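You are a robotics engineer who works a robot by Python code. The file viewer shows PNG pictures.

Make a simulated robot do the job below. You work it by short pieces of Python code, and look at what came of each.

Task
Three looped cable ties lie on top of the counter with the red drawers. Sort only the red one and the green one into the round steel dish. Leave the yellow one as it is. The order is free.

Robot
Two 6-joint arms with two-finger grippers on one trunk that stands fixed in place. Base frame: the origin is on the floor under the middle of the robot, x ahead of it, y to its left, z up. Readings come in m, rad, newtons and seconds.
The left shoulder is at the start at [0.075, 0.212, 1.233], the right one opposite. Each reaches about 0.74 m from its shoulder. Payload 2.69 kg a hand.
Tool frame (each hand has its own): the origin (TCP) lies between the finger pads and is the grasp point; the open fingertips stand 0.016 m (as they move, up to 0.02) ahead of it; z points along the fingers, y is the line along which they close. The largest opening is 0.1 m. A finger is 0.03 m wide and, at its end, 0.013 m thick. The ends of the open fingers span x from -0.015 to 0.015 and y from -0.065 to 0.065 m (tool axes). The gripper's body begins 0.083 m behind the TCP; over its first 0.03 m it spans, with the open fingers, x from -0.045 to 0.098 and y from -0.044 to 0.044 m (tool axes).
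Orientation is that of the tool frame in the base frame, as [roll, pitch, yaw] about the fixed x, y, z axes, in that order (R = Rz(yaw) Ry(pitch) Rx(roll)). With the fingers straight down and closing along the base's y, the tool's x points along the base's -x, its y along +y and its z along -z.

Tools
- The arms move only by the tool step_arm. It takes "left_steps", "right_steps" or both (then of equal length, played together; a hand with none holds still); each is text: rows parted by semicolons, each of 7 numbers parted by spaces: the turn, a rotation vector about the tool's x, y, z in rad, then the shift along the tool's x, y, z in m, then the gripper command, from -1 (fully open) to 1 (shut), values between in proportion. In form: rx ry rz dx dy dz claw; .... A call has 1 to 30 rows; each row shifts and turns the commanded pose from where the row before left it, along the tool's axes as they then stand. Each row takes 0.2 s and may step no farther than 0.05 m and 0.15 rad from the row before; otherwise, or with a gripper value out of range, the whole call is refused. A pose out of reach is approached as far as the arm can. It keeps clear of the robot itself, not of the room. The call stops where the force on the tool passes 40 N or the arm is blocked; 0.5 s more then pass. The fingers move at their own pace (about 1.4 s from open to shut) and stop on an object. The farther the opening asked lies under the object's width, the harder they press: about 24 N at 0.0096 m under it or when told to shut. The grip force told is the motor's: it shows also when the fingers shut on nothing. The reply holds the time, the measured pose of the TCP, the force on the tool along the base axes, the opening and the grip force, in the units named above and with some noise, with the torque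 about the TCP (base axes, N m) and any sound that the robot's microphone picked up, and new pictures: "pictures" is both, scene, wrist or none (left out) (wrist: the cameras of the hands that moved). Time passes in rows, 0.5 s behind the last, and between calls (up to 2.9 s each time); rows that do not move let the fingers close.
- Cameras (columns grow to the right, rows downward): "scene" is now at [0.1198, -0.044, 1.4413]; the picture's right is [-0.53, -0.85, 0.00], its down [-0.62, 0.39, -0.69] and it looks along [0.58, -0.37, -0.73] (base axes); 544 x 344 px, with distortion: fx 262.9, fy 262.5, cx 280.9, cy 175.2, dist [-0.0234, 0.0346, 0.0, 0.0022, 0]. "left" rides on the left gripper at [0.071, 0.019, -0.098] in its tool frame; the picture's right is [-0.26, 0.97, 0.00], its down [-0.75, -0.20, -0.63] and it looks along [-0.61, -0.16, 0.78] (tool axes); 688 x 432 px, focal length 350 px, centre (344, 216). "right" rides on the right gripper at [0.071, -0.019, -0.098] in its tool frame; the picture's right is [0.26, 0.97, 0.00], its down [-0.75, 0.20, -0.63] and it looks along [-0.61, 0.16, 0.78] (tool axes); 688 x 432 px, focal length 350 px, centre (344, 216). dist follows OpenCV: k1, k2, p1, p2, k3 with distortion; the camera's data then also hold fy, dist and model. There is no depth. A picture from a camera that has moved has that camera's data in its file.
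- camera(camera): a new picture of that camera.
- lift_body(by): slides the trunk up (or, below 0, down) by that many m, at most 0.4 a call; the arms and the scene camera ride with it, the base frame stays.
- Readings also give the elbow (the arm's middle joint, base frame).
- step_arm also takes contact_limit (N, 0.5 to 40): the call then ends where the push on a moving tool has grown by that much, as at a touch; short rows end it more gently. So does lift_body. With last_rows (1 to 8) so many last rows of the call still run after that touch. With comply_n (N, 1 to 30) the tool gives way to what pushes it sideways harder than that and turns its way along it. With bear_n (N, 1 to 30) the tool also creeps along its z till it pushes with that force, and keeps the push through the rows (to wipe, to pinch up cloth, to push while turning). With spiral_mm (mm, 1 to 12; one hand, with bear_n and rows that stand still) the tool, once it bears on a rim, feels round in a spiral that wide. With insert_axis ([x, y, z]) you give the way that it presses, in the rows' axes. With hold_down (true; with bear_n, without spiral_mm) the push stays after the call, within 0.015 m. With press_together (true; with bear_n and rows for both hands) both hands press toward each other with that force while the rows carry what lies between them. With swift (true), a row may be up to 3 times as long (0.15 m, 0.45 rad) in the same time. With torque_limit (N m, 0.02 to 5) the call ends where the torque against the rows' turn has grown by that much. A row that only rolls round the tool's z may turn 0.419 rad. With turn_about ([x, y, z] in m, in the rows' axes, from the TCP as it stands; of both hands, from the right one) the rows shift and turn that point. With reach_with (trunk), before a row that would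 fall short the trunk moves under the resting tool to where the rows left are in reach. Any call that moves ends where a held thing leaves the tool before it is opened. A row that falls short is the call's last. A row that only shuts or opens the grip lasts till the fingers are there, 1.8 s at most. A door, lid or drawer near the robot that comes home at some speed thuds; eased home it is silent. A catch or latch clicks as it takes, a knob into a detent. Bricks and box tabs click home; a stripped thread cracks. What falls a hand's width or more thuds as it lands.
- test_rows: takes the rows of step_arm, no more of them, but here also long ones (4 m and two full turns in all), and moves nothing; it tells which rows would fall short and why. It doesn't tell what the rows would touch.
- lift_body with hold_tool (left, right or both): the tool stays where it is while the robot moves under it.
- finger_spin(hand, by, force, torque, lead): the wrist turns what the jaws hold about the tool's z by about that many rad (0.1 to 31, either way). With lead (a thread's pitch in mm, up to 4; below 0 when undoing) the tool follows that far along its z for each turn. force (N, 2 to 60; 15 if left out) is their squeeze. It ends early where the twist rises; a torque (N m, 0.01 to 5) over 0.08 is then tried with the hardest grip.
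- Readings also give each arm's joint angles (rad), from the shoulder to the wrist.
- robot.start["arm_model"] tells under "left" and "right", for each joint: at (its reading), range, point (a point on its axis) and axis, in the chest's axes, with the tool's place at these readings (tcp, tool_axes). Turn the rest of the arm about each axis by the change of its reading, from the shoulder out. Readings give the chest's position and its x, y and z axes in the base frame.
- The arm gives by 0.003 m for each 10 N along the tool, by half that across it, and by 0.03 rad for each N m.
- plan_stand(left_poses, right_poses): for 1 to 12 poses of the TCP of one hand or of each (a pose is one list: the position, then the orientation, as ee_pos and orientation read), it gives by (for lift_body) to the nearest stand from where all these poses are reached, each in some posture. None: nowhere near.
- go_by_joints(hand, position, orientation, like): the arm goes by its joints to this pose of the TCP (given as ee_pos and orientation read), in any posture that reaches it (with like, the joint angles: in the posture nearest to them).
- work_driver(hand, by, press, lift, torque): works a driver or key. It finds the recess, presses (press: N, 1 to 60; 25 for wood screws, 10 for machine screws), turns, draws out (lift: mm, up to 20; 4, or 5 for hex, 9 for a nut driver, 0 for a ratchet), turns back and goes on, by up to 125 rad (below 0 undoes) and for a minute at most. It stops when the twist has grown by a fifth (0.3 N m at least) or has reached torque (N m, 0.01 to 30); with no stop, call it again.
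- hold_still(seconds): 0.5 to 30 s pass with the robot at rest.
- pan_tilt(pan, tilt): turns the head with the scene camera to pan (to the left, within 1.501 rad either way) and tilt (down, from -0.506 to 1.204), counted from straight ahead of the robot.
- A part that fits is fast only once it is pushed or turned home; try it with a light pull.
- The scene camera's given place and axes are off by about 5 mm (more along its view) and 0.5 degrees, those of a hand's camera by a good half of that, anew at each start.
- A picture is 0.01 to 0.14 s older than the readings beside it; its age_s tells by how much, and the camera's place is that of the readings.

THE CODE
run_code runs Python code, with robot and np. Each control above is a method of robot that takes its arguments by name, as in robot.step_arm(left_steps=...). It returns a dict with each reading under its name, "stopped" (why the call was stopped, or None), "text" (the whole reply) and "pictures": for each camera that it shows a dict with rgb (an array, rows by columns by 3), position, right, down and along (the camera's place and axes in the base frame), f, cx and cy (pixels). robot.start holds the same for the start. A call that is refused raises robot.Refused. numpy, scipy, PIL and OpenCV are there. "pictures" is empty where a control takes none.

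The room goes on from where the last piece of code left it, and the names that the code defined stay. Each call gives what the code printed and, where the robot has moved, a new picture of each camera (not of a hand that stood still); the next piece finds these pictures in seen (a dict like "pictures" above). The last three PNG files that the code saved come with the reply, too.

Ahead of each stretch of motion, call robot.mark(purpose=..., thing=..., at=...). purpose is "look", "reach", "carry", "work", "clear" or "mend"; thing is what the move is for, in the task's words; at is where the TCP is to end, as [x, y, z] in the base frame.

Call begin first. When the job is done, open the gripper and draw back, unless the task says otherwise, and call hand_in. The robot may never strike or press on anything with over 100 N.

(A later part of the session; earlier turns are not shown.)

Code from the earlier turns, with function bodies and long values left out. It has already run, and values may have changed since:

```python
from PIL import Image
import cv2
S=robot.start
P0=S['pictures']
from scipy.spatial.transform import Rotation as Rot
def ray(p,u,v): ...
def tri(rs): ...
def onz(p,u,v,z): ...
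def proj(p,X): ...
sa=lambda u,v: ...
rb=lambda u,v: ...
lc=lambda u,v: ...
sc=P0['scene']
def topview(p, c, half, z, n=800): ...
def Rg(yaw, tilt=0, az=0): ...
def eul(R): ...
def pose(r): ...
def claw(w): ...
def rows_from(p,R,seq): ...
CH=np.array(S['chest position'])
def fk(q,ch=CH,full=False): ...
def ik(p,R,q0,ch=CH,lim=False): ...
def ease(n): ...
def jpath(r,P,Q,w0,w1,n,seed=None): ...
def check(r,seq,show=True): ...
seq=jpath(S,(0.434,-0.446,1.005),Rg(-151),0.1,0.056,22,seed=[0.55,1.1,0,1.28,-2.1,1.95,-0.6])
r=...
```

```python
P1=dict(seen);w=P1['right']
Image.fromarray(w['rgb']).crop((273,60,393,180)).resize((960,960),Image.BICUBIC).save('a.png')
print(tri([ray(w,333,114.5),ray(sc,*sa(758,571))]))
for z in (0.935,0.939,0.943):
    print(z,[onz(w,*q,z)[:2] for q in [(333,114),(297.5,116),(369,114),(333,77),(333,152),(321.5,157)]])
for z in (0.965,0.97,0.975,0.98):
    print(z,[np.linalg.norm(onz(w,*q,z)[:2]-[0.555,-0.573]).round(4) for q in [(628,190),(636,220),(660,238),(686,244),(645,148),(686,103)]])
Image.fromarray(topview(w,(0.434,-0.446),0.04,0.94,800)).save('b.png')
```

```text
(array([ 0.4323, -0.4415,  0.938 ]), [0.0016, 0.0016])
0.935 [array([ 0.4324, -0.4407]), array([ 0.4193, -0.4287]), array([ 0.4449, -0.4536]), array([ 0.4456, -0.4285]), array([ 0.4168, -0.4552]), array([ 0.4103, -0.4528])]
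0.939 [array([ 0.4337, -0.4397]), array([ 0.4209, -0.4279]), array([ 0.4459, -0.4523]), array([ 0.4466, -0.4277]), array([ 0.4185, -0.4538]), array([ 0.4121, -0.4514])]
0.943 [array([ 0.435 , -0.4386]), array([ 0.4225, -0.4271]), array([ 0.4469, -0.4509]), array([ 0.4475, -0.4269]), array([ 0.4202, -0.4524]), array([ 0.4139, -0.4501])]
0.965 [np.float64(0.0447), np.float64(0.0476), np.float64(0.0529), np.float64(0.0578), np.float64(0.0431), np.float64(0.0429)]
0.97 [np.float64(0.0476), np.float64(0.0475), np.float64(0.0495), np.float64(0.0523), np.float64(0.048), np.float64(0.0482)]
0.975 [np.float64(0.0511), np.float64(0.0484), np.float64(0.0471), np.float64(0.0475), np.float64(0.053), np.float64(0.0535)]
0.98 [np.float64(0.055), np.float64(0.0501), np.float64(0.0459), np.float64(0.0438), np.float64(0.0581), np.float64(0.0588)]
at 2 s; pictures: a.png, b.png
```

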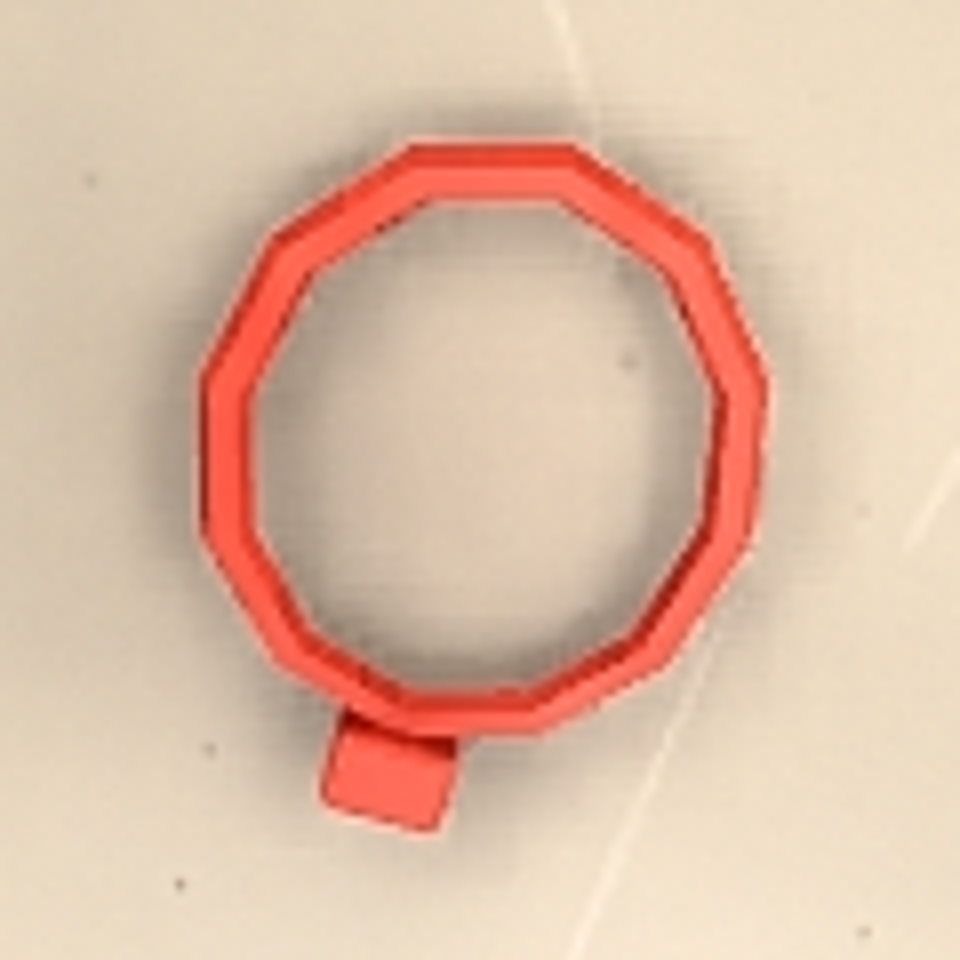

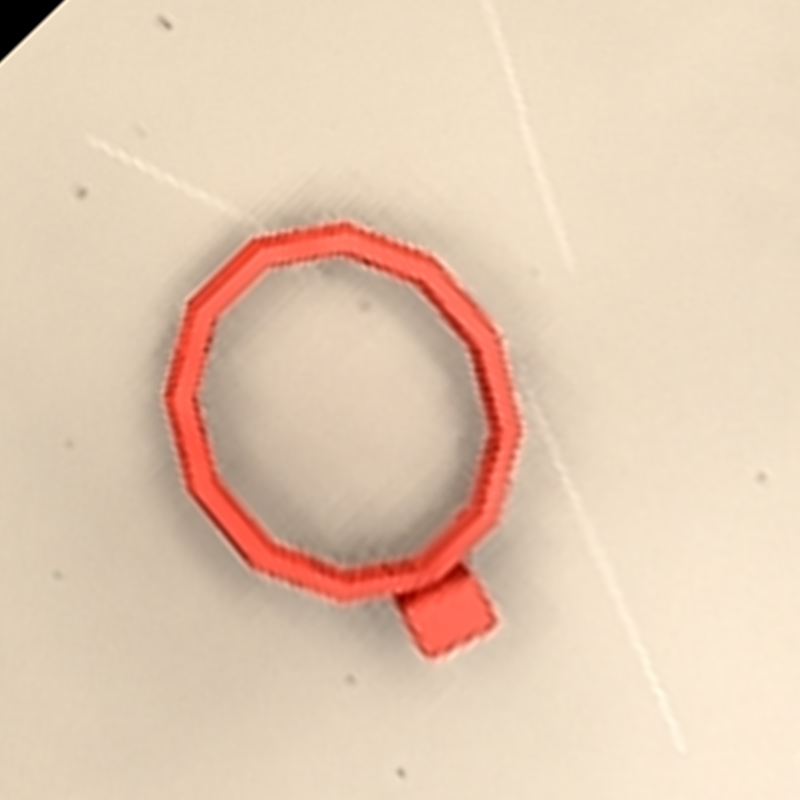

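```python
from scipy.spatial.transform import Slerp
def line(r,P,Q,w,n,lin=False):
    p,R=pose(r);sl=Slerp([0,1],Rot.from_matrix([R,Q]))
    ss=np.arange(1,n+1)/n if lin else ease(n)
    return [(p+(np.array(P)-p)*s,sl(min(s,1)).as_matrix(),w) for s in ss]
def brief(r):
    print('stopped:',r['stopped'])
    print('\n'.join(l for l in r['text'].split('\n') if not l.startswith(('left_','chest axes','head','trunk'))))
def go(r,seq,**k):
    r=robot.step_arm(right_steps=rows_from(*pose(r),seq),**k);brief(r);return r
robot.mark(purpose='reach',thing='red cable tie',at=[0.4328,-0.4405,0.957])
r=go(r,line(r,(0.4328,-0.4405,0.967),Rg(-167),0.05,6))
```

```text
stopped: None
t: 3.8
right_ee_pos: [0.4337, -0.4386, 0.9671]
right_orientation: [3.141, 0.002, 0.226]
right_wrist_force: [0.2, -0.2, 0.3]
right_ft_torque: [0.01, 0.0, 0.03]
right_grip_width: 0.0493
right_grasp_force: 0.0
right_joint angles: [0.471, 1.023, 0.0, 1.279, -2.182, 1.864, -0.34]
right_elbow: [0.2031, -0.4454, 1.1198]
right joints allow a turn about the tool's z of: [3.316, -2.618]
chest position: [0.0006, 0.0002, 1.2325]
at 4 s; pictures: scene, right
```

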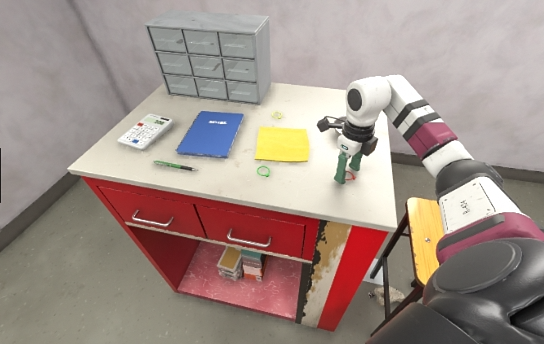

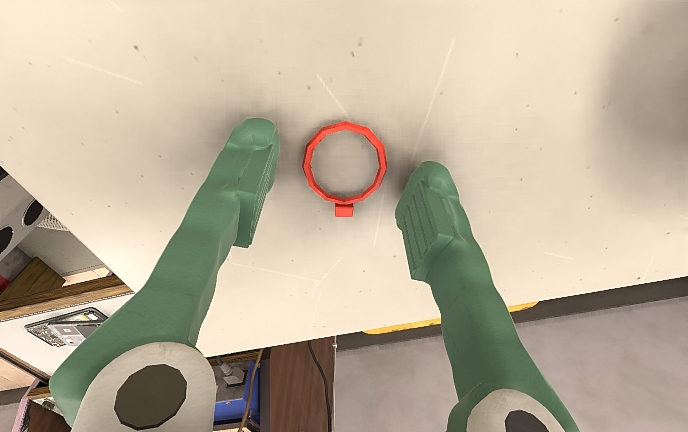

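```python
P2=dict(seen);w2=P2['right']
print(tri([ray(w,333,114.5),ray(w2,344.5,163)]),tri([ray(w,321.5,157),ray(w2,344,211)]))
for z in (0.935,0.937,0.939,0.941): print(z,onz(w,333,114.5,z),onz(w2,344.5,163,z))
p,R=pose(r)
im=w2['rgb'].copy()
for sx in(-.015,0,.015):
    for sy in (-.0246,.0246):
        for sz in (0,0.02):
            u=proj(w2,p+R@[sx,sy,sz]);cv2.circle(im,tuple(int(round(x)) for x in u),1,(0,0,255),-1)
Image.fromarray(im).crop((200,90,500,300)).resize((1200,840),Image.BICUBIC).save('a.png')
```

```text
(array([ 0.4334, -0.4397,  0.9385]), [0.0003, 0.0003]) (array([ 0.4133, -0.4502,  0.9416]), [0.0003, 0.0003])
0.935 [ 0.4322 -0.4409  0.935 ] [ 0.4316 -0.4404  0.935 ]
0.937 [ 0.4329 -0.4404  0.937 ] [ 0.4326 -0.4398  0.937 ]
0.939 [ 0.4335 -0.4398  0.939 ] [ 0.4337 -0.4393  0.939 ]
0.941 [ 0.4342 -0.4393  0.941 ] [ 0.4347 -0.4387  0.941 ]
at 4 s; pictures: a.png
```

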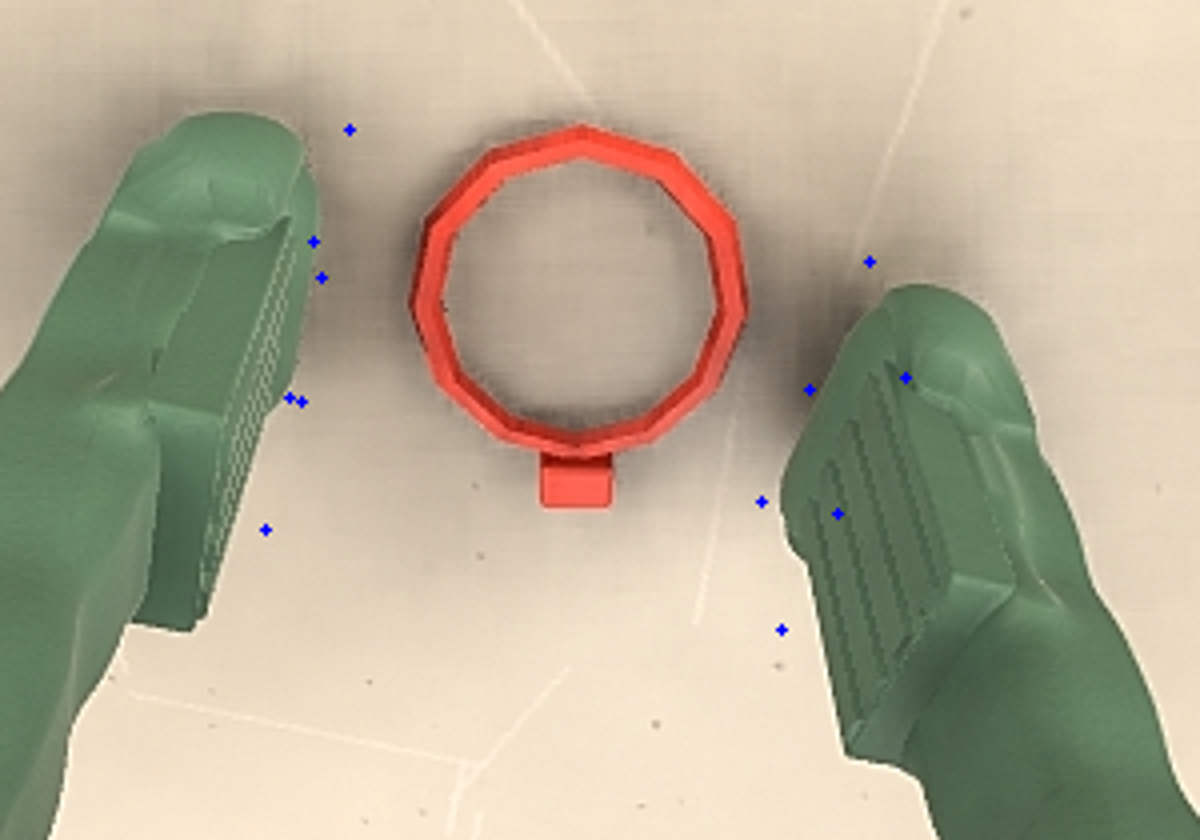

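```python
seq=line(r,(0.4333,-0.4395,0.960),Rg(-167),0.05,2,lin=True)+[((0.4333,-0.4395,0.960-0.001*i),Rg(-167),0.05) for i in range(1,12)]
r=go(r,seq,contact_limit=2.5)
```

```text
stopped: stopped in row 3 (right hand): the force on the tool changed by as much as was asked; the commanded pose now lies on the row's line, as far along as the tool got
t: 5.0
right_ee_pos: [0.4331, -0.441, 0.962]
right_orientation: [3.14, 0.001, 0.227]
right_wrist_force: [0.5, 0.6, 0.4]
right_ft_torque: [0.01, 0.02, 0.01]
right_grip_width: 0.0493
right_grasp_force: 0.0
right_joint angles: [0.463, 1.019, 0.0, 1.274, -2.187, 1.852, -0.349]
right_elbow: [0.1983, -0.4461, 1.1156]
right joints allow a turn about the tool's z of: [3.316, -2.618]
chest position: [0.0005, 0.0003, 1.2324]
stopped in row 3 (right hand): the force on the tool changed by as much as was asked; the commanded pose now lies on the row's line, as far along as the tool got
at 5 s; pictures: scene, right
```

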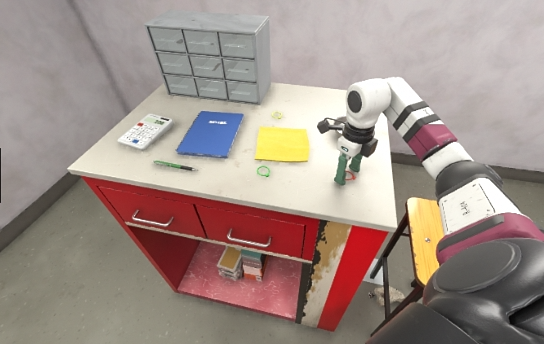

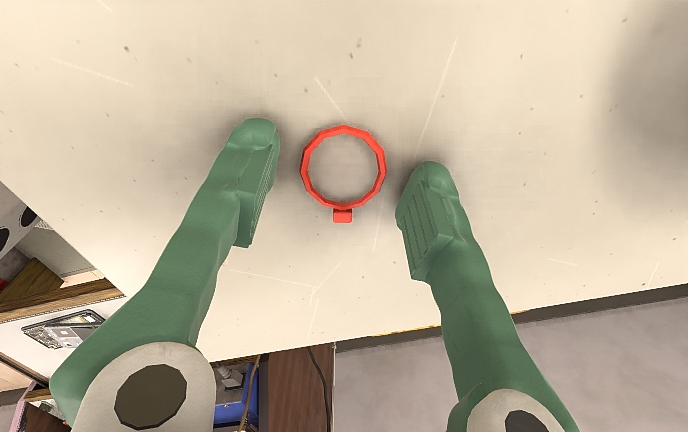

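```python
p,R=pose(r)
seq=[((p[0],p[1],p[2]-0.001*i),R,0.05) for i in range(1,12)]
r=go(r,seq,contact_limit=4.5)
```

```text
stopped: stopped in row 4 (right hand): the force on the tool changed by as much as was asked; the commanded pose now lies on the row's line, as far along as the tool got
t: 6.3
right_ee_pos: [0.4328, -0.441, 0.9618]
right_orientation: [3.14, 0.001, 0.227]
right_wrist_force: [-0.1, -0.1, -0.4]
right_ft_torque: [0.04, 0.01, -0.01]
right_grip_width: 0.0493
right_grasp_force: 0.0
right_joint angles: [0.461, 1.021, 0.0, 1.274, -2.183, 1.85, -0.349]
right_elbow: [0.1971, -0.4497, 1.1181]
right joints allow a turn about the tool's z of: [3.316, -2.618]
chest position: [0.0006, 0.0003, 1.2324]
stopped in row 4 (right hand): the force on the tool changed by as much as was asked; the commanded pose now lies on the row's line, as far along as the tool got
at 6 s; pictures: scene
```

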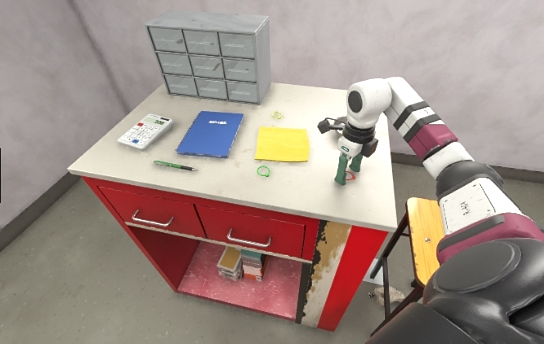

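```python
p,R=pose(r)
robot.mark(purpose='reach',thing='red cable tie',at=list(p))
r=robot.step_arm(right_steps='0 0 0 0 0 0.0003 %.3f; 0 0 0 0 0 0 %.3f; 0 0 0 0 0 0 %.3f'%(claw(.04),claw(.029),claw(.029)),pictures='wrist');brief(r)
c=robot.camera(camera='right')['pictures']['right']
Image.fromarray(c['rgb']).crop((200,90,500,300)).resize((1200,840),Image.BICUBIC).save('a.png')
```

```text
stopped: None
t: 7.7
right_ee_pos: [0.432, -0.4422, 0.9621]
right_orientation: [3.141, 0.001, 0.227]
right_wrist_force: [1.7, -0.3, 1.5]
right_mean force: [0.47, -0.45, 2.22]
right_ft_torque: [-0.03, 0.06, 0.0]
right_grip_width: 0.0319
right_grasp_force: 5.3
right_joint angles: [0.457, 1.023, 0.0, 1.274, -2.18, 1.847, -0.351]
right_elbow: [0.1995, -0.4459, 1.1184]
right joints allow a turn about the tool's z of: [3.316, -2.618]
chest position: [0.0005, 0.0005, 1.2325]
at 8 s; pictures: scene, right, a.png
```

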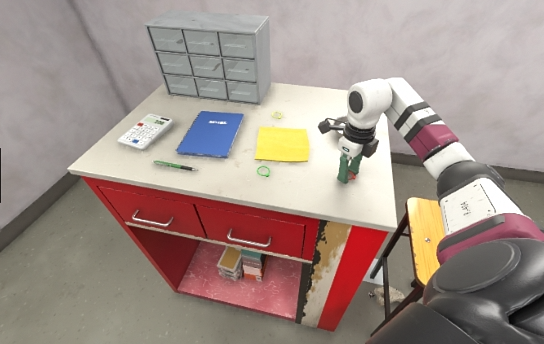

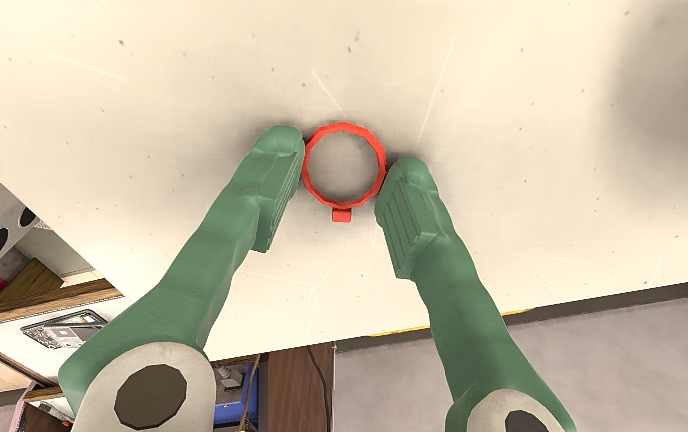

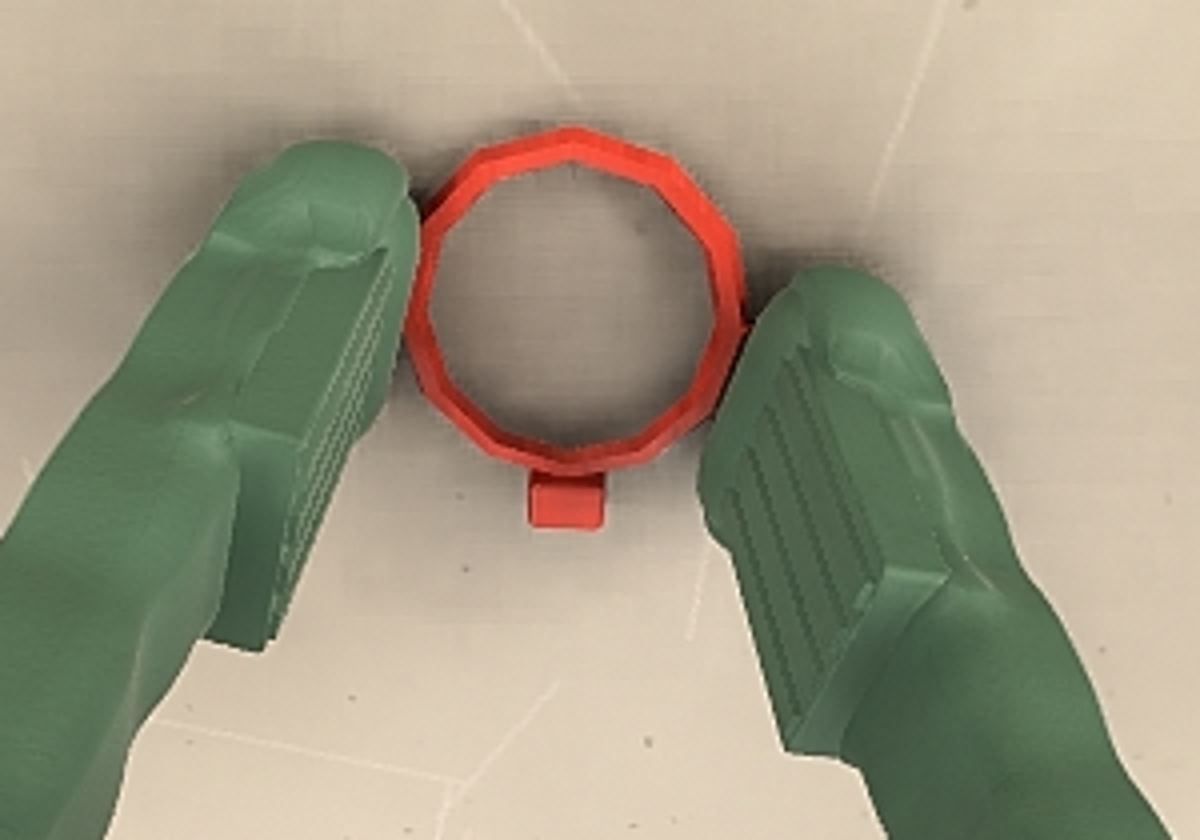

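```python
def bez(r,C1,C2,P,Q,w,n,r0=0.1,r1=1.0):
    p,R=pose(r);sl=Slerp([0,1],Rot.from_matrix([R,Q]));C1,C2,P=map(np.array,(C1,C2,P));out=[]
    for s in ease(n):
        x=(1-s)**3*p+3*s*(1-s)**2*C1+3*s*s*(1-s)*C2+s**3*P
        u=float(np.clip((s-r0)/(r1-r0),0,1))
        out.append((x,sl(u).as_matrix(),w(s) if callable(w) else w))
    return out
p,R=pose(r)
RD=Rg(-217,25,-37)
seq=bez(r,p+[0,0,0.075],(0.48,-0.495,1.04),(0.555,-0.573,1.025),RD,0.029,15)
rows=check(r,seq)
```

```text
[ 0.4321 -0.4423  0.9676] [-0.0008 -0.0008 -1.    ] 0.005 0.0 [ 0.47  1.03  0.    1.27 -2.17  1.86 -0.35] 0.0
[ 0.4326 -0.4429  0.976 ] [-0.0008 -0.0008 -1.    ] 0.008 0.0 [ 0.48  1.05  0.    1.28 -2.16  1.88 -0.35] 0.0
[ 0.4341 -0.4445  0.9864] [ 0.0097 -0.0031 -0.9999] 0.011 0.023 [ 0.49  1.06  0.    1.28 -2.15  1.88 -0.32] 0.0
[ 0.4371 -0.4478  0.9975] [ 0.0431 -0.012  -0.999 ] 0.012 0.074 [ 0.49  1.09  0.    1.3  -2.12  1.87 -0.24] 0.0
[ 0.4421 -0.4533  1.0082] [ 0.081  -0.0251 -0.9964] 0.013 0.086 [ 0.5   1.12  0.    1.31 -2.11  1.84 -0.17] 0.0
[ 0.4496 -0.4613  1.0175] [ 0.1212 -0.0427 -0.9917] 0.014 0.095 [ 0.51  1.14  0.    1.3  -2.1   1.81 -0.1 ] 0.0
[ 0.4595 -0.4721  1.0246] [ 0.1617 -0.0648 -0.9847] 0.016 0.101 [ 0.53  1.15  0.    1.27 -2.12  1.77 -0.03] 0.0
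[ 0.4717 -0.4852  1.0293] [ 0.2004 -0.0909 -0.9755] 0.018 0.102 [ 0.55  1.15  0.    1.22 -2.15  1.73  0.02] 0.0
[ 0.4856 -0.5     1.0317] [ 0.2355 -0.1197 -0.9645] 0.02 0.101 [ 0.59  1.15  0.    1.16 -2.19  1.68  0.06] 0.0
[ 0.5004 -0.5157  1.0322] [ 0.2657 -0.1496 -0.9524] 0.022 0.095 [ 0.63  1.13  0.    1.08 -2.25  1.62  0.08] 0.0
[ 0.5152 -0.5313  1.0313] [ 0.2903 -0.1787 -0.9401] 0.021 0.086 [ 0.68  1.11  0.    0.98 -2.31  1.56  0.1 ] 0.0
[ 0.5289 -0.5457  1.0296] [ 0.3094 -0.2052 -0.9285] 0.02 0.074 [ 0.73  1.09  0.    0.87 -2.36  1.5   0.1 ] 0.0
[ 0.5406 -0.5579  1.0277] [ 0.3232 -0.2274 -0.9186] 0.017 0.06 [ 0.79  1.07  0.    0.77 -2.41  1.44  0.1 ] 0.0
[ 0.5495 -0.5672  1.0261] [ 0.3323 -0.2441 -0.911 ] 0.013 0.044 [ 0.84  1.05  0.    0.67 -2.45  1.38  0.09] 0.0
[ 0.555 -0.573  1.025] [ 0.3375 -0.2543 -0.9063] 0.008 0.027 [ 0.87  1.04  0.    0.6  -2.48  1.34  0.09] 0.0
every row is in reach
at 8 s; pictures: scene
```

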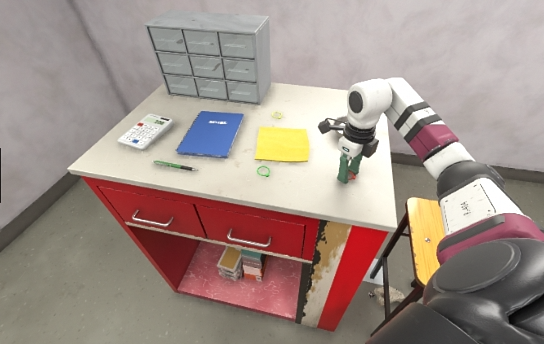

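```python
robot.mark(purpose='carry',thing='red cable tie',at=[0.557,-0.575,0.975])
r=go(r,seq)
```

```text
stopped: stopped in row 3 (right hand): the held thing left the tool; the commanded pose is now the measured one
t: 8.5
right_ee_pos: [0.4328, -0.4426, 0.9814]
right_orientation: [3.134, -0.007, 0.218]
right_wrist_force: [0.2, 0.5, -0.9]
right_ft_torque: [0.01, 0.05, -0.02]
right_grip_width: 0.0293
right_grasp_force: 0.1
right_joint angles: [0.483, 1.052, 0.0, 1.29, -2.157, 1.88, -0.326]
right_elbow: [0.2016, -0.4523, 1.1275]
right joints allow a turn about the tool's z of: [3.316, -2.618]
chest position: [0.0003, 0.0003, 1.2324]
stopped in row 3 (right hand): the held thing left the tool; the commanded pose is now the measured one
at 9 s; pictures: scene, right
```

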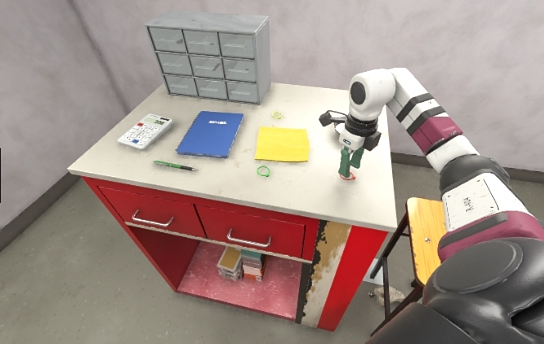

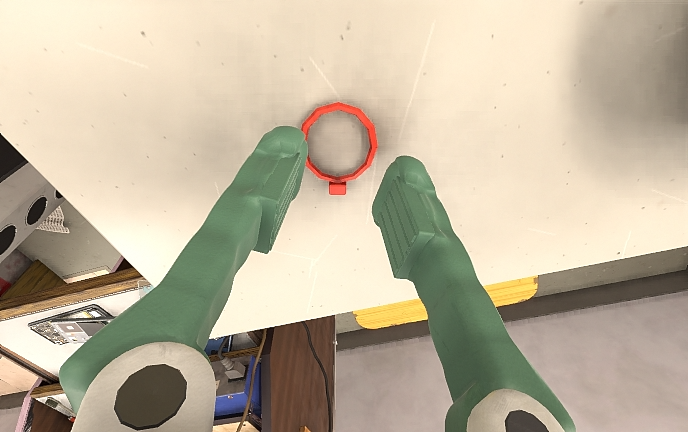

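```python
P3=dict(seen);w3=P3['right']
print(onz(w3,339.5,142,0.9385))
def crop(p,cx,cy,h=75,s=6):
    return np.array(Image.fromarray(p['rgb']).crop((cx-50,cy-h,cx+50,cy+h)).resize((100*s,2*h*s),Image.LANCZOS))
def enh(a): return np.clip((a/255.)**0.8*330-30,0,255).astype(np.uint8)
Image.fromarray(enh(np.hstack([crop(w,175,170),crop(w2,255,185),crop(c,285,190)]))).save('a.png')
Image.fromarray(enh(np.hstack([crop(w,490,240),crop(w2,430,225),crop(c,405,220)]))).save('b.png')
Image.fromarray(P0['scene']['rgb']).crop((380,140,510,260)).resize((1040,960),Image.LANCZOS).save('c.png')
```

```text
[ 0.435  -0.4392  0.9385]
at 9 s; pictures: a.png, b.png, c.png
```

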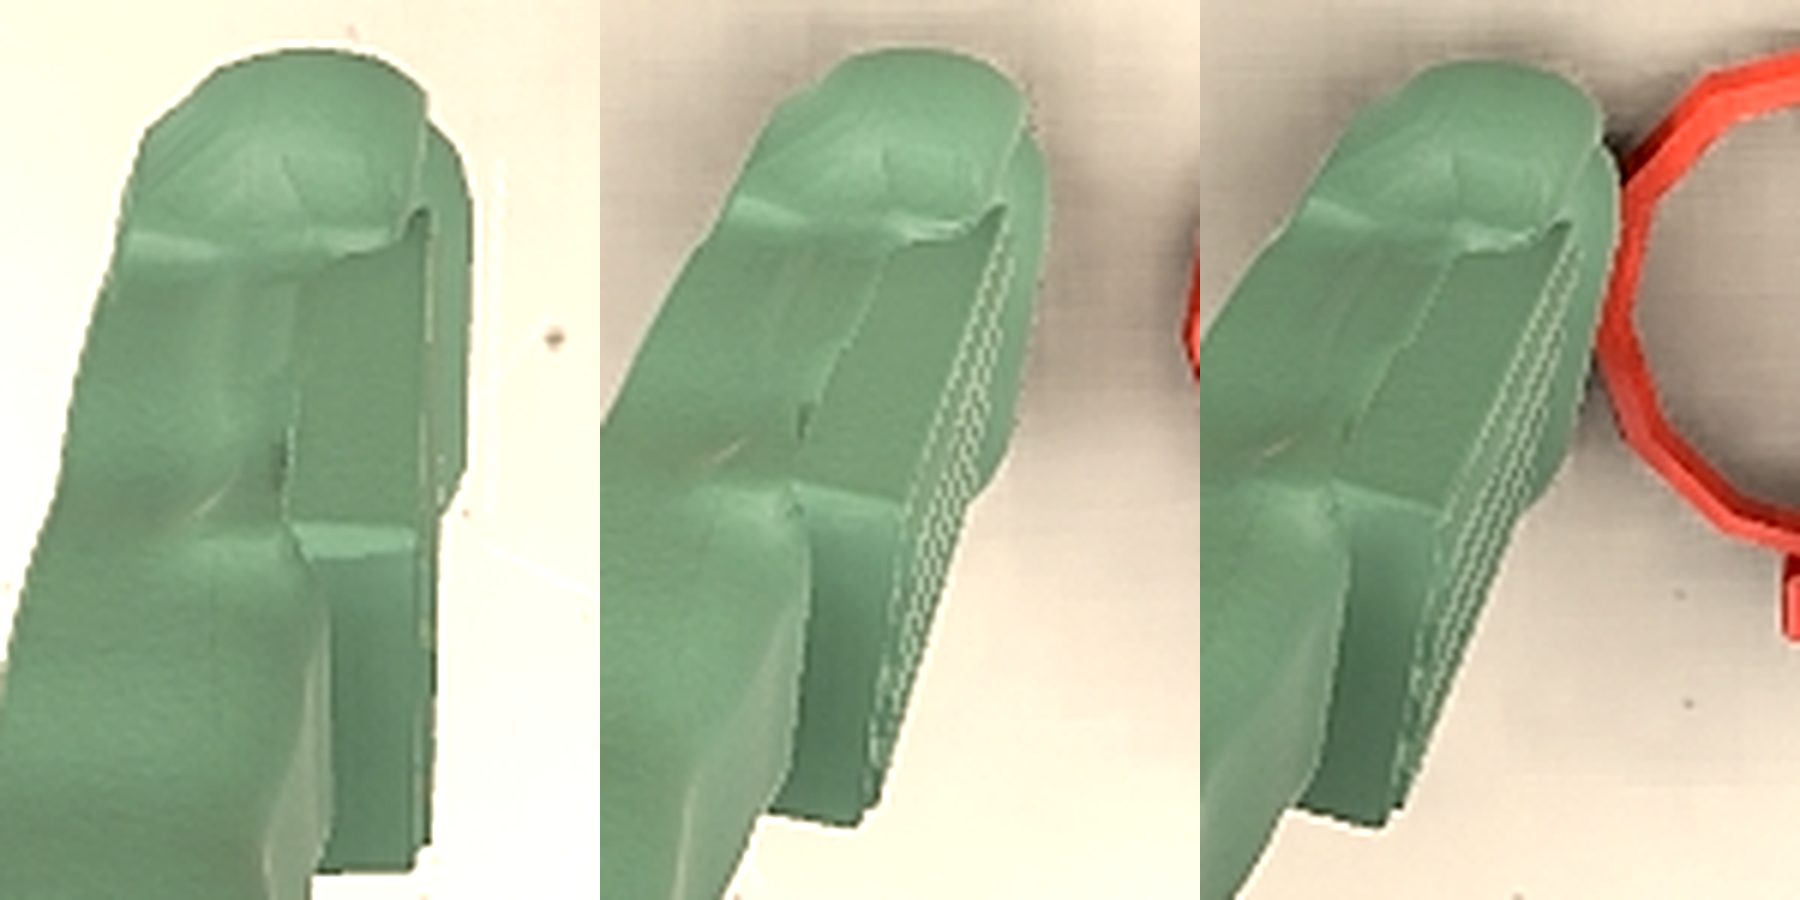

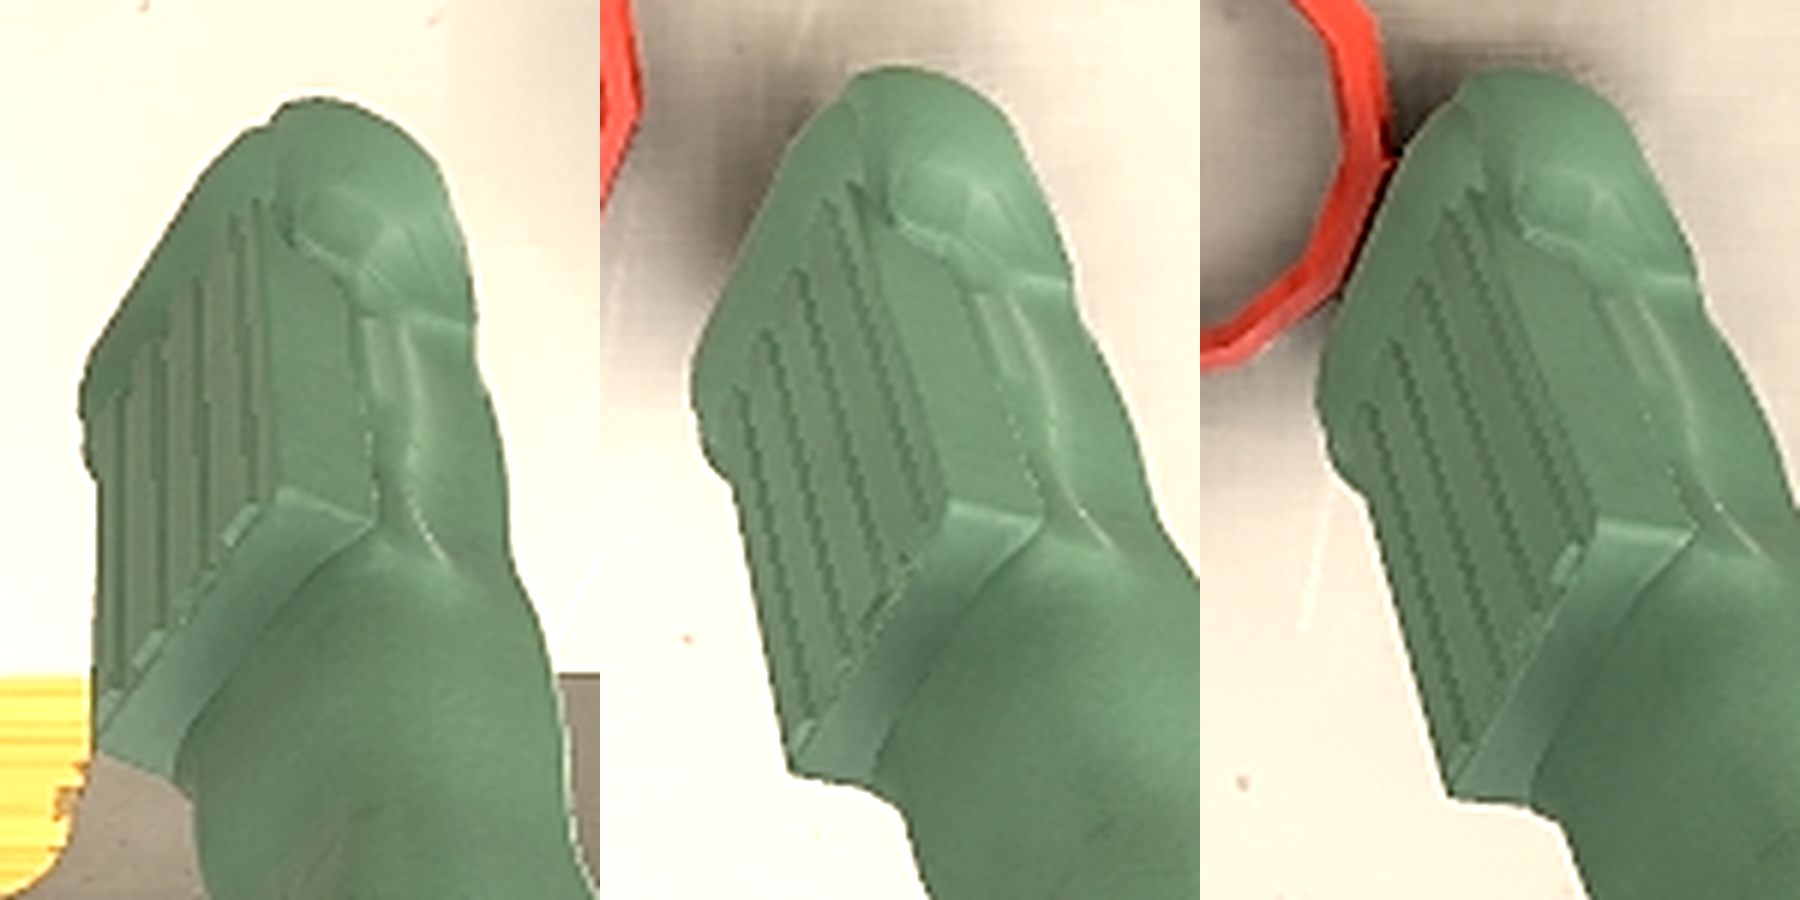

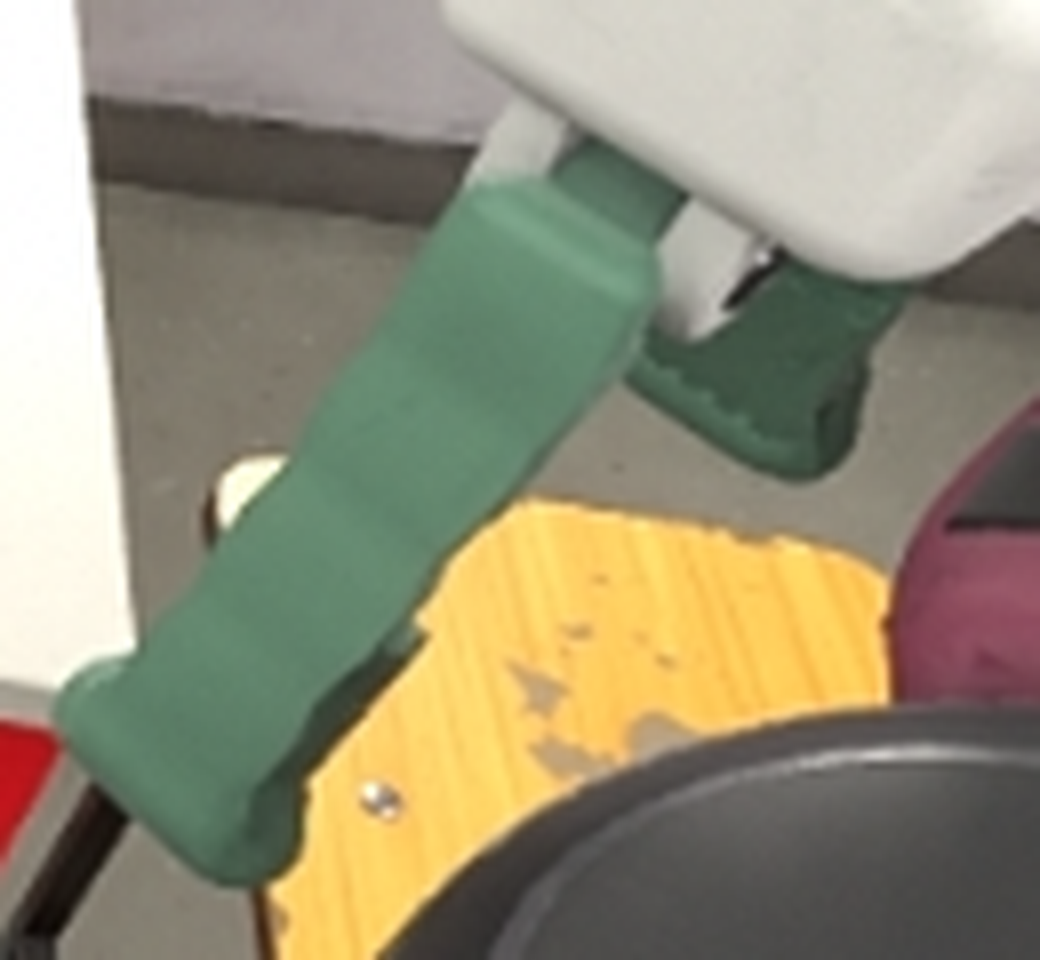

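```python
pp,RR=pose(r)
camT={'position':RR.T@(w3['position']-pp),'right':RR.T@w3['right'],'down':RR.T@w3['down'],'along':RR.T@w3['along'],'f':350.5,'cx':344.,'cy':216.}
print(camT)
Lo=[(125,95,0),(205,110,600),(235,115,1200)];Ro=[(440,165,0),(380,150,600),(355,145,1200)]
F={'A':([(290,522),(793,483),(1337,482)],[(375,522),(1042,520),(1697,528)]),
'B':([(418,525),(905,498),(1440,512)],[(278,490),(947,503),(1597,522)]),
'C':([(415,210),(995,207),(1560,225)],[(290,235),(890,218),(1520,232)]),
'D':([(415,870),(860,825),(1385,828)],[(97,750),(790,770),(1450,797)]),
'E':([(427,97),(1027,108),(1600,120)],[(275,112),(850,82),(1465,85)]),
'lip1':([(472,200),(1050,200),(1620,200)],[(200,180),(790,150),(1405,145)]),
'lip2':([(465,470),(1010,440),(1572,440)],[(90,360),(697,350),(1325,350)]),
'top':([(320,48),(910,48),(1490,60)],[(325,97),(900,65),(1520,68)]),
}
def px(o,q): return o[0]+(q[0]-o[2])/6-.5,o[1]+q[1]/6-.5
m=np.array([1,-1,1])
for k,(l,rr) in F.items():
    for i in range(3):
        a=ray(camT,*px(Lo[i],l[i]));b=ray(camT,*px(Ro[i],rr[i]))
        x,e=tri([(a[0]*m,a[1]*m),b]);print(k,i,np.round(x*1000,1),e[0])
```

```text
{'position': array([ 0.0727, -0.0197, -0.0972]), 'right': array([0.2594, 0.9658, 0.0019]), 'down': array([-0.749 ,  0.2024, -0.6308]), 'along': array([-0.6096,  0.1622,  0.7759]), 'f': 350.5, 'cx': 344.0, 'cy': 216.0}
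A 0 [  6.5  52.5 -13.9] 0.0002
A 1 [  6.7  35.1 -11.8] 0.0001
A 2 [  7.5  28.9 -12.7] 0.0001
B 0 [  6.4  47.2 -12.3] 0.0004
B 1 [  6.5  29.7 -11.3] 0.0004
B 2 [  6.3  23.8 -12.2] 0.0001
C 0 [ 9.  55.  11.4] 0.001
C 1 [10.1 29.6 12. ] 0.0008
C 2 [10.8 21.   9.4] 0.0008
D 0 [-16.3  47.1 -13.1] 0.0003
D 1 [-16.6  29.8 -11.3] 0.0001
D 2 [-16.3  23.7 -12.7] 0.0001
E 0 [ 8.7 59.2 26.7] 0.0004
E 1 [ 9.2 30.1 28.6] 0.0
E 2 [ 9.3 20.1 27.7] 0.0001
lip1 0 [ 3.  56.1 25.4] 0.0006
lip1 1 [ 3.9 27.6 27.2] 0.0001
lip1 2 [ 3.9 17.7 27.7] 0.0002
lip2 0 [-14.9  55.6  23.8] 0.0006
lip2 1 [-14.8  27.5  27. ] 0.0004
lip2 2 [-13.6  17.4  25.6] 0.0005
top 0 [ 4.6 69.7 38.4] 0.0002
top 1 [ 2.6 40.3 46.5] 0.0
top 2 [ 3.9 28.5 43.3] 0.0001
at 9 s; pictures: none, as the robot has not moved
```

```python
Image.fromarray(np.hstack([topview(w3,(0.425,-0.445),0.035,0.9415,700),topview(w2,(0.425,-0.445),0.035,0.9415,700)])).save('a.png')
Image.fromarray(np.hstack([topview(w3,(0.425,-0.445),0.035,0.9385,700),topview(w2,(0.425,-0.445),0.035,0.9385,700)])).save('b.png')
print(w3['position'],pose(r)[0]+pose(r)[1]@[0.071,-0.019,-0.098])
cc=robot.camera(camera='right');print(cc['text'], cc.keys())
```

```text
[ 0.4987 -0.4071  1.079 ] [ 0.4972 -0.4081  1.0797]
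taken dict_keys(['stopped', 'text', 'taken', 'pictures'])
at 9 s; pictures: a.png, b.png
```

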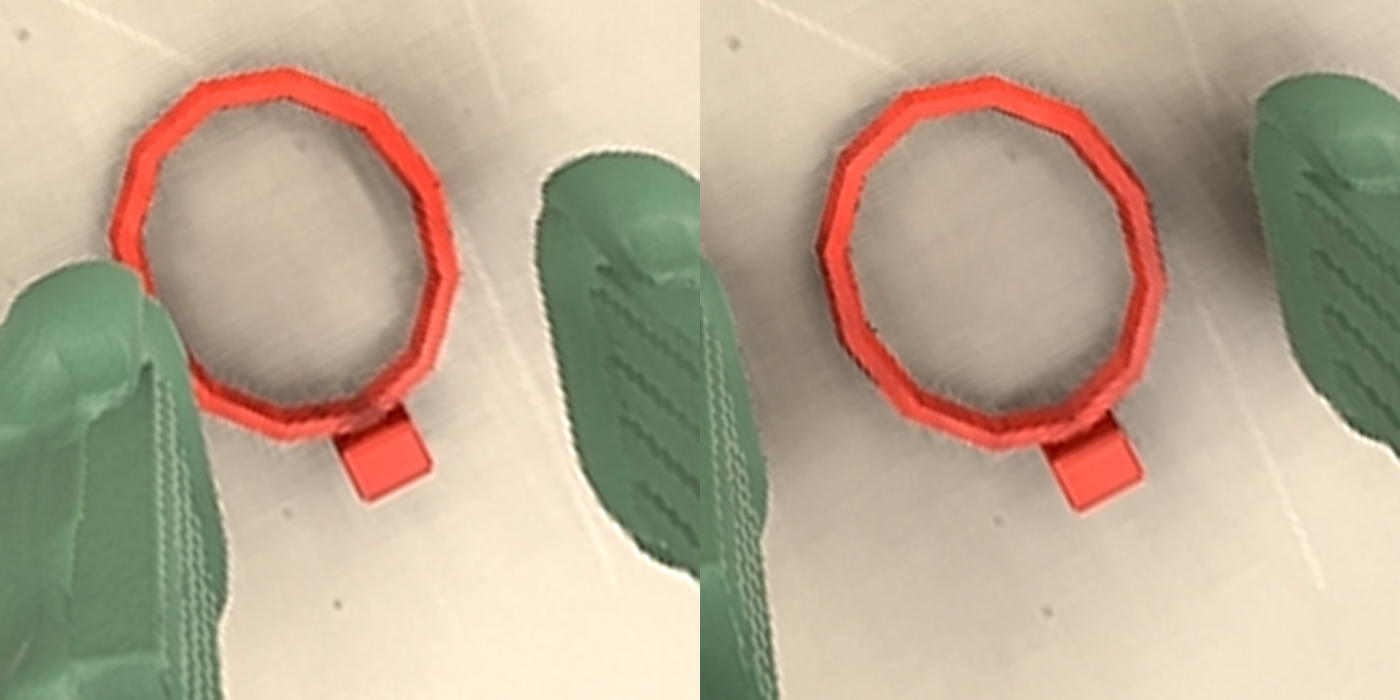

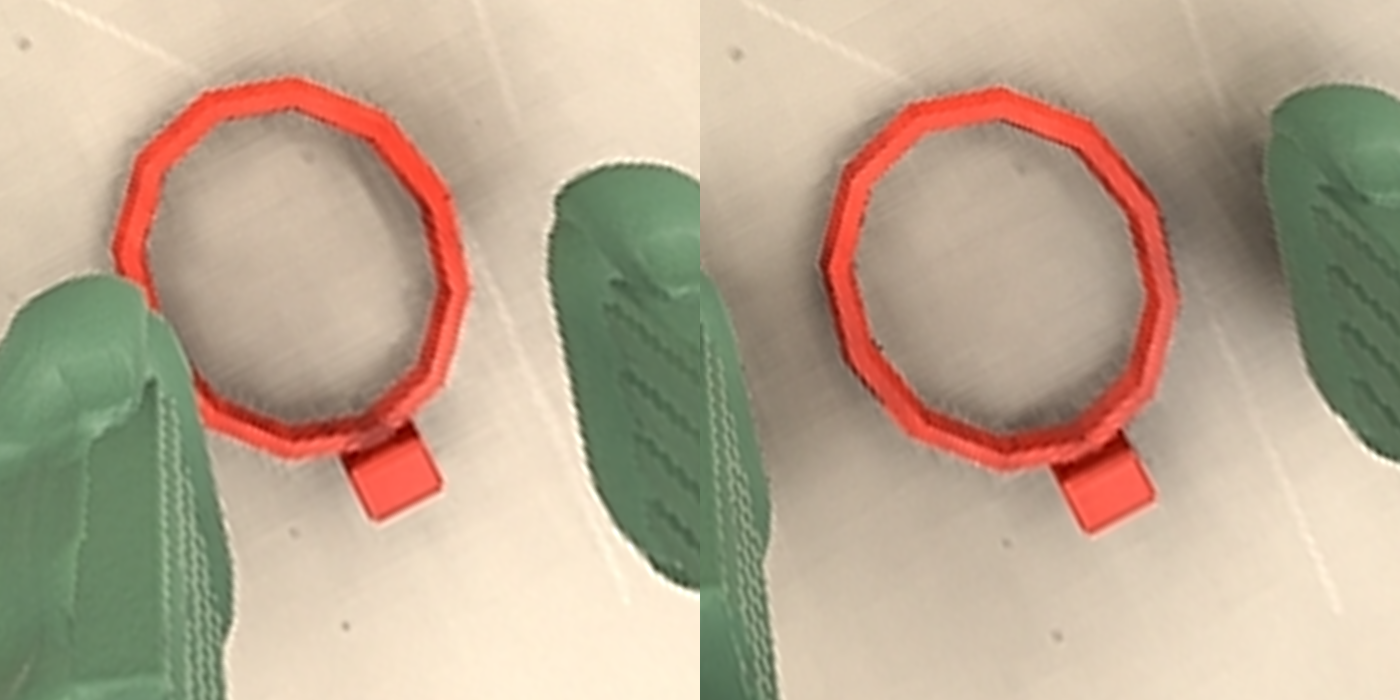

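```python
robot.mark(purpose='mend',thing='red cable tie',at=[0.4061,-0.4538,0.960])
r=go(r,line(r,(0.4061,-0.4538,0.9645),Rg(-152),0.021,5))
P4=None
c=robot.camera(camera='right')['pictures']['right']
Image.fromarray(c['rgb']).crop((260,30,460,250)).resize((1000,1100),Image.LANCZOS).save('a.png')
```

```text
stopped: None
t: 9.8
right_ee_pos: [0.4073, -0.4541, 0.9648]
right_orientation: [-3.137, 0.001, 0.487]
right_wrist_force: [-0.1, 0.1, -1.0]
right_ft_torque: [0.0, 0.0, 0.0]
right_grip_width: 0.0214
right_grasp_force: 0.0
right_joint angles: [0.365, 1.108, 0.0, 1.332, -2.077, 1.812, -0.597]
right_elbow: [0.1757, -0.4596, 1.1271]
right joints allow a turn about the tool's z of: [3.491, -2.269]
chest position: [0.0003, 0.0002, 1.2325]
at 10 s; pictures: scene, right, a.png
```

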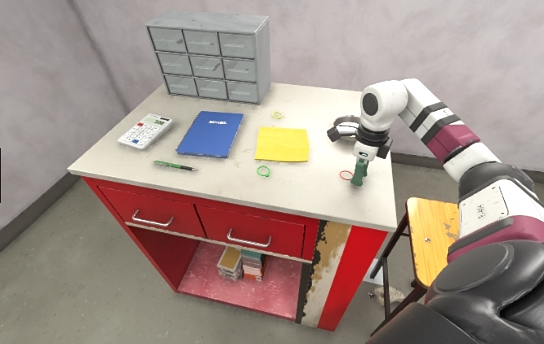

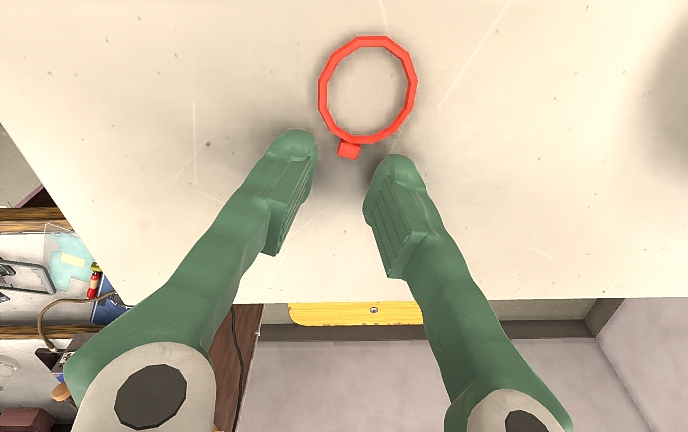

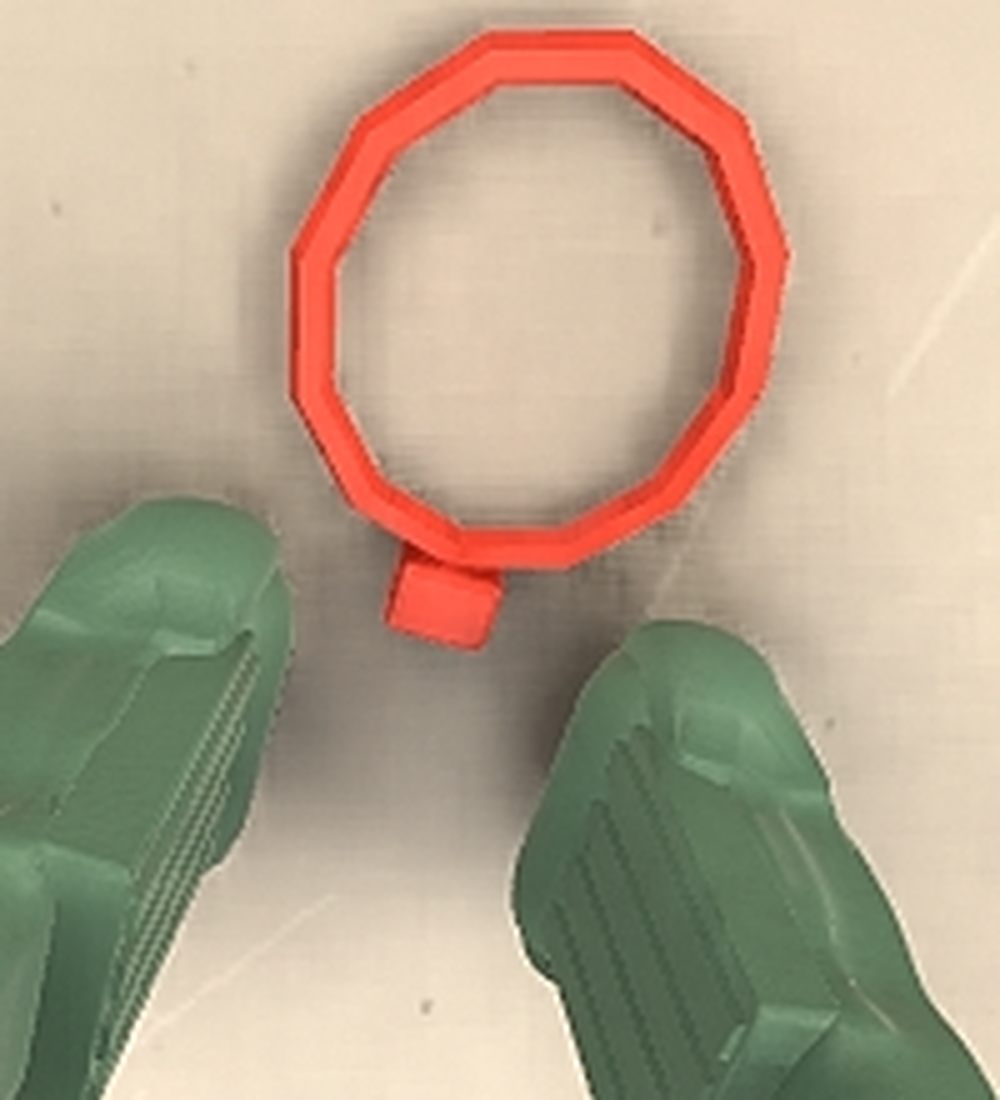

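```python
p,R=pose(r)
z5=lambda X,Y:(260+X/5-.5,30+Y/5-.5)
for n,q,z in [('ring c',(535,303),.9385),('head c',(445,605),.9415),('head out l',(386,622),.9415),('head out r',(482,650),.9415),('head in l',(406,562),.9415),('head in r',(502,586),.9415),('far vertex',(628,55),.938),('near vertex',(455,545),.939)]:
    x=onz(c,*z5(*q),z);print(n,x,np.round(R.T@(x-p)*1000,1))
for n,q in [('lipL0',(293,630)),('lipL1',(245,830)),('lipR0',(580,690)),('lipR1',(513,875))]:
    o,d=ray(c,*z5(*q));o=R.T@(o-p);d=R.T@d
    print(n,[np.round((o+d*(zz-o[2])/d[2])*1000,1) for zz in (0.014,0.019)])
```

```text
ring c [ 0.4339 -0.4405  0.9385] [29.9  0.5 26.3]
head c [ 0.4134 -0.451   0.9415] [ 6.9  0.3 23.3]
head out l [ 0.4092 -0.4487  0.9415] [ 4.2 -3.8 23.3]
head out r [ 0.4125 -0.4559  0.9415] [ 3.8  4.1 23.3]
head in l [ 0.4141 -0.4464  0.9415] [ 9.6 -3.6 23.3]
head in r [ 0.4176 -0.4531  0.9415] [ 9.6  4.  23.3]
far vertex [ 0.4492 -0.4337  0.938 ] [46.6  1.7 26.7]
near vertex [ 0.4167 -0.449   0.939 ] [10.7  0.  25.8]
lipL0 [array([  7. , -11.2,  14. ]), array([  4.1, -10.9,  19. ])]
lipL1 [array([-11.3, -11.1,  14. ]), array([-14.9, -10.7,  19. ])]
lipR0 [array([ 7.5, 10.3, 14. ]), array([ 4.7, 11.6, 19. ])]
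lipR1 [array([-10.1,  10.5,  14. ]), array([-13.7,  11.8,  19. ])]
at 10 s; pictures: none, as the robot has not moved
```

```python
rows='; '.join(['0 0 0 0.0018 0 0.002 %.3f'%claw(.021),'0 0 0 0.0012 0 0.0015 %.3f'%claw(.021),'0 0 0 0 0 0.0012 %.3f'%claw(.015),'0 0 0 0 0 0.0012 %.3f'%claw(.015),'0 0 0 0 0 0 %.3f'%claw(.002),'0 0 0 0 0 0 %.3f'%claw(.002)])
r=robot.step_arm(right_steps=rows);brief(r)
c=robot.camera(camera='right')['pictures']['right']
Image.fromarray(c['rgb']).crop((260,30,460,250)).resize((1000,1100),Image.LANCZOS).save('a.png')
```

```text
stopped: None
t: 11.7
right_ee_pos: [0.4088, -0.4534, 0.9625]
right_orientation: [-3.141, -0.002, 0.487]
right_wrist_force: [-1.4, -0.8, 5.9]
right_mean force: [-0.72, -0.36, 6.85]
right_ft_torque: [0.05, 0.0, 0.03]
right_grip_width: 0.0
right_grasp_force: 19.2
right_joint angles: [0.368, 1.096, 0.0, 1.326, -2.089, 1.806, -0.599]
right_elbow: [0.1758, -0.4603, 1.1285]
right joints allow a turn about the tool's z of: [3.491, -2.269]
chest position: [-0.0007, 0.0004, 1.2313]
at 12 s; pictures: scene, right, a.png
```

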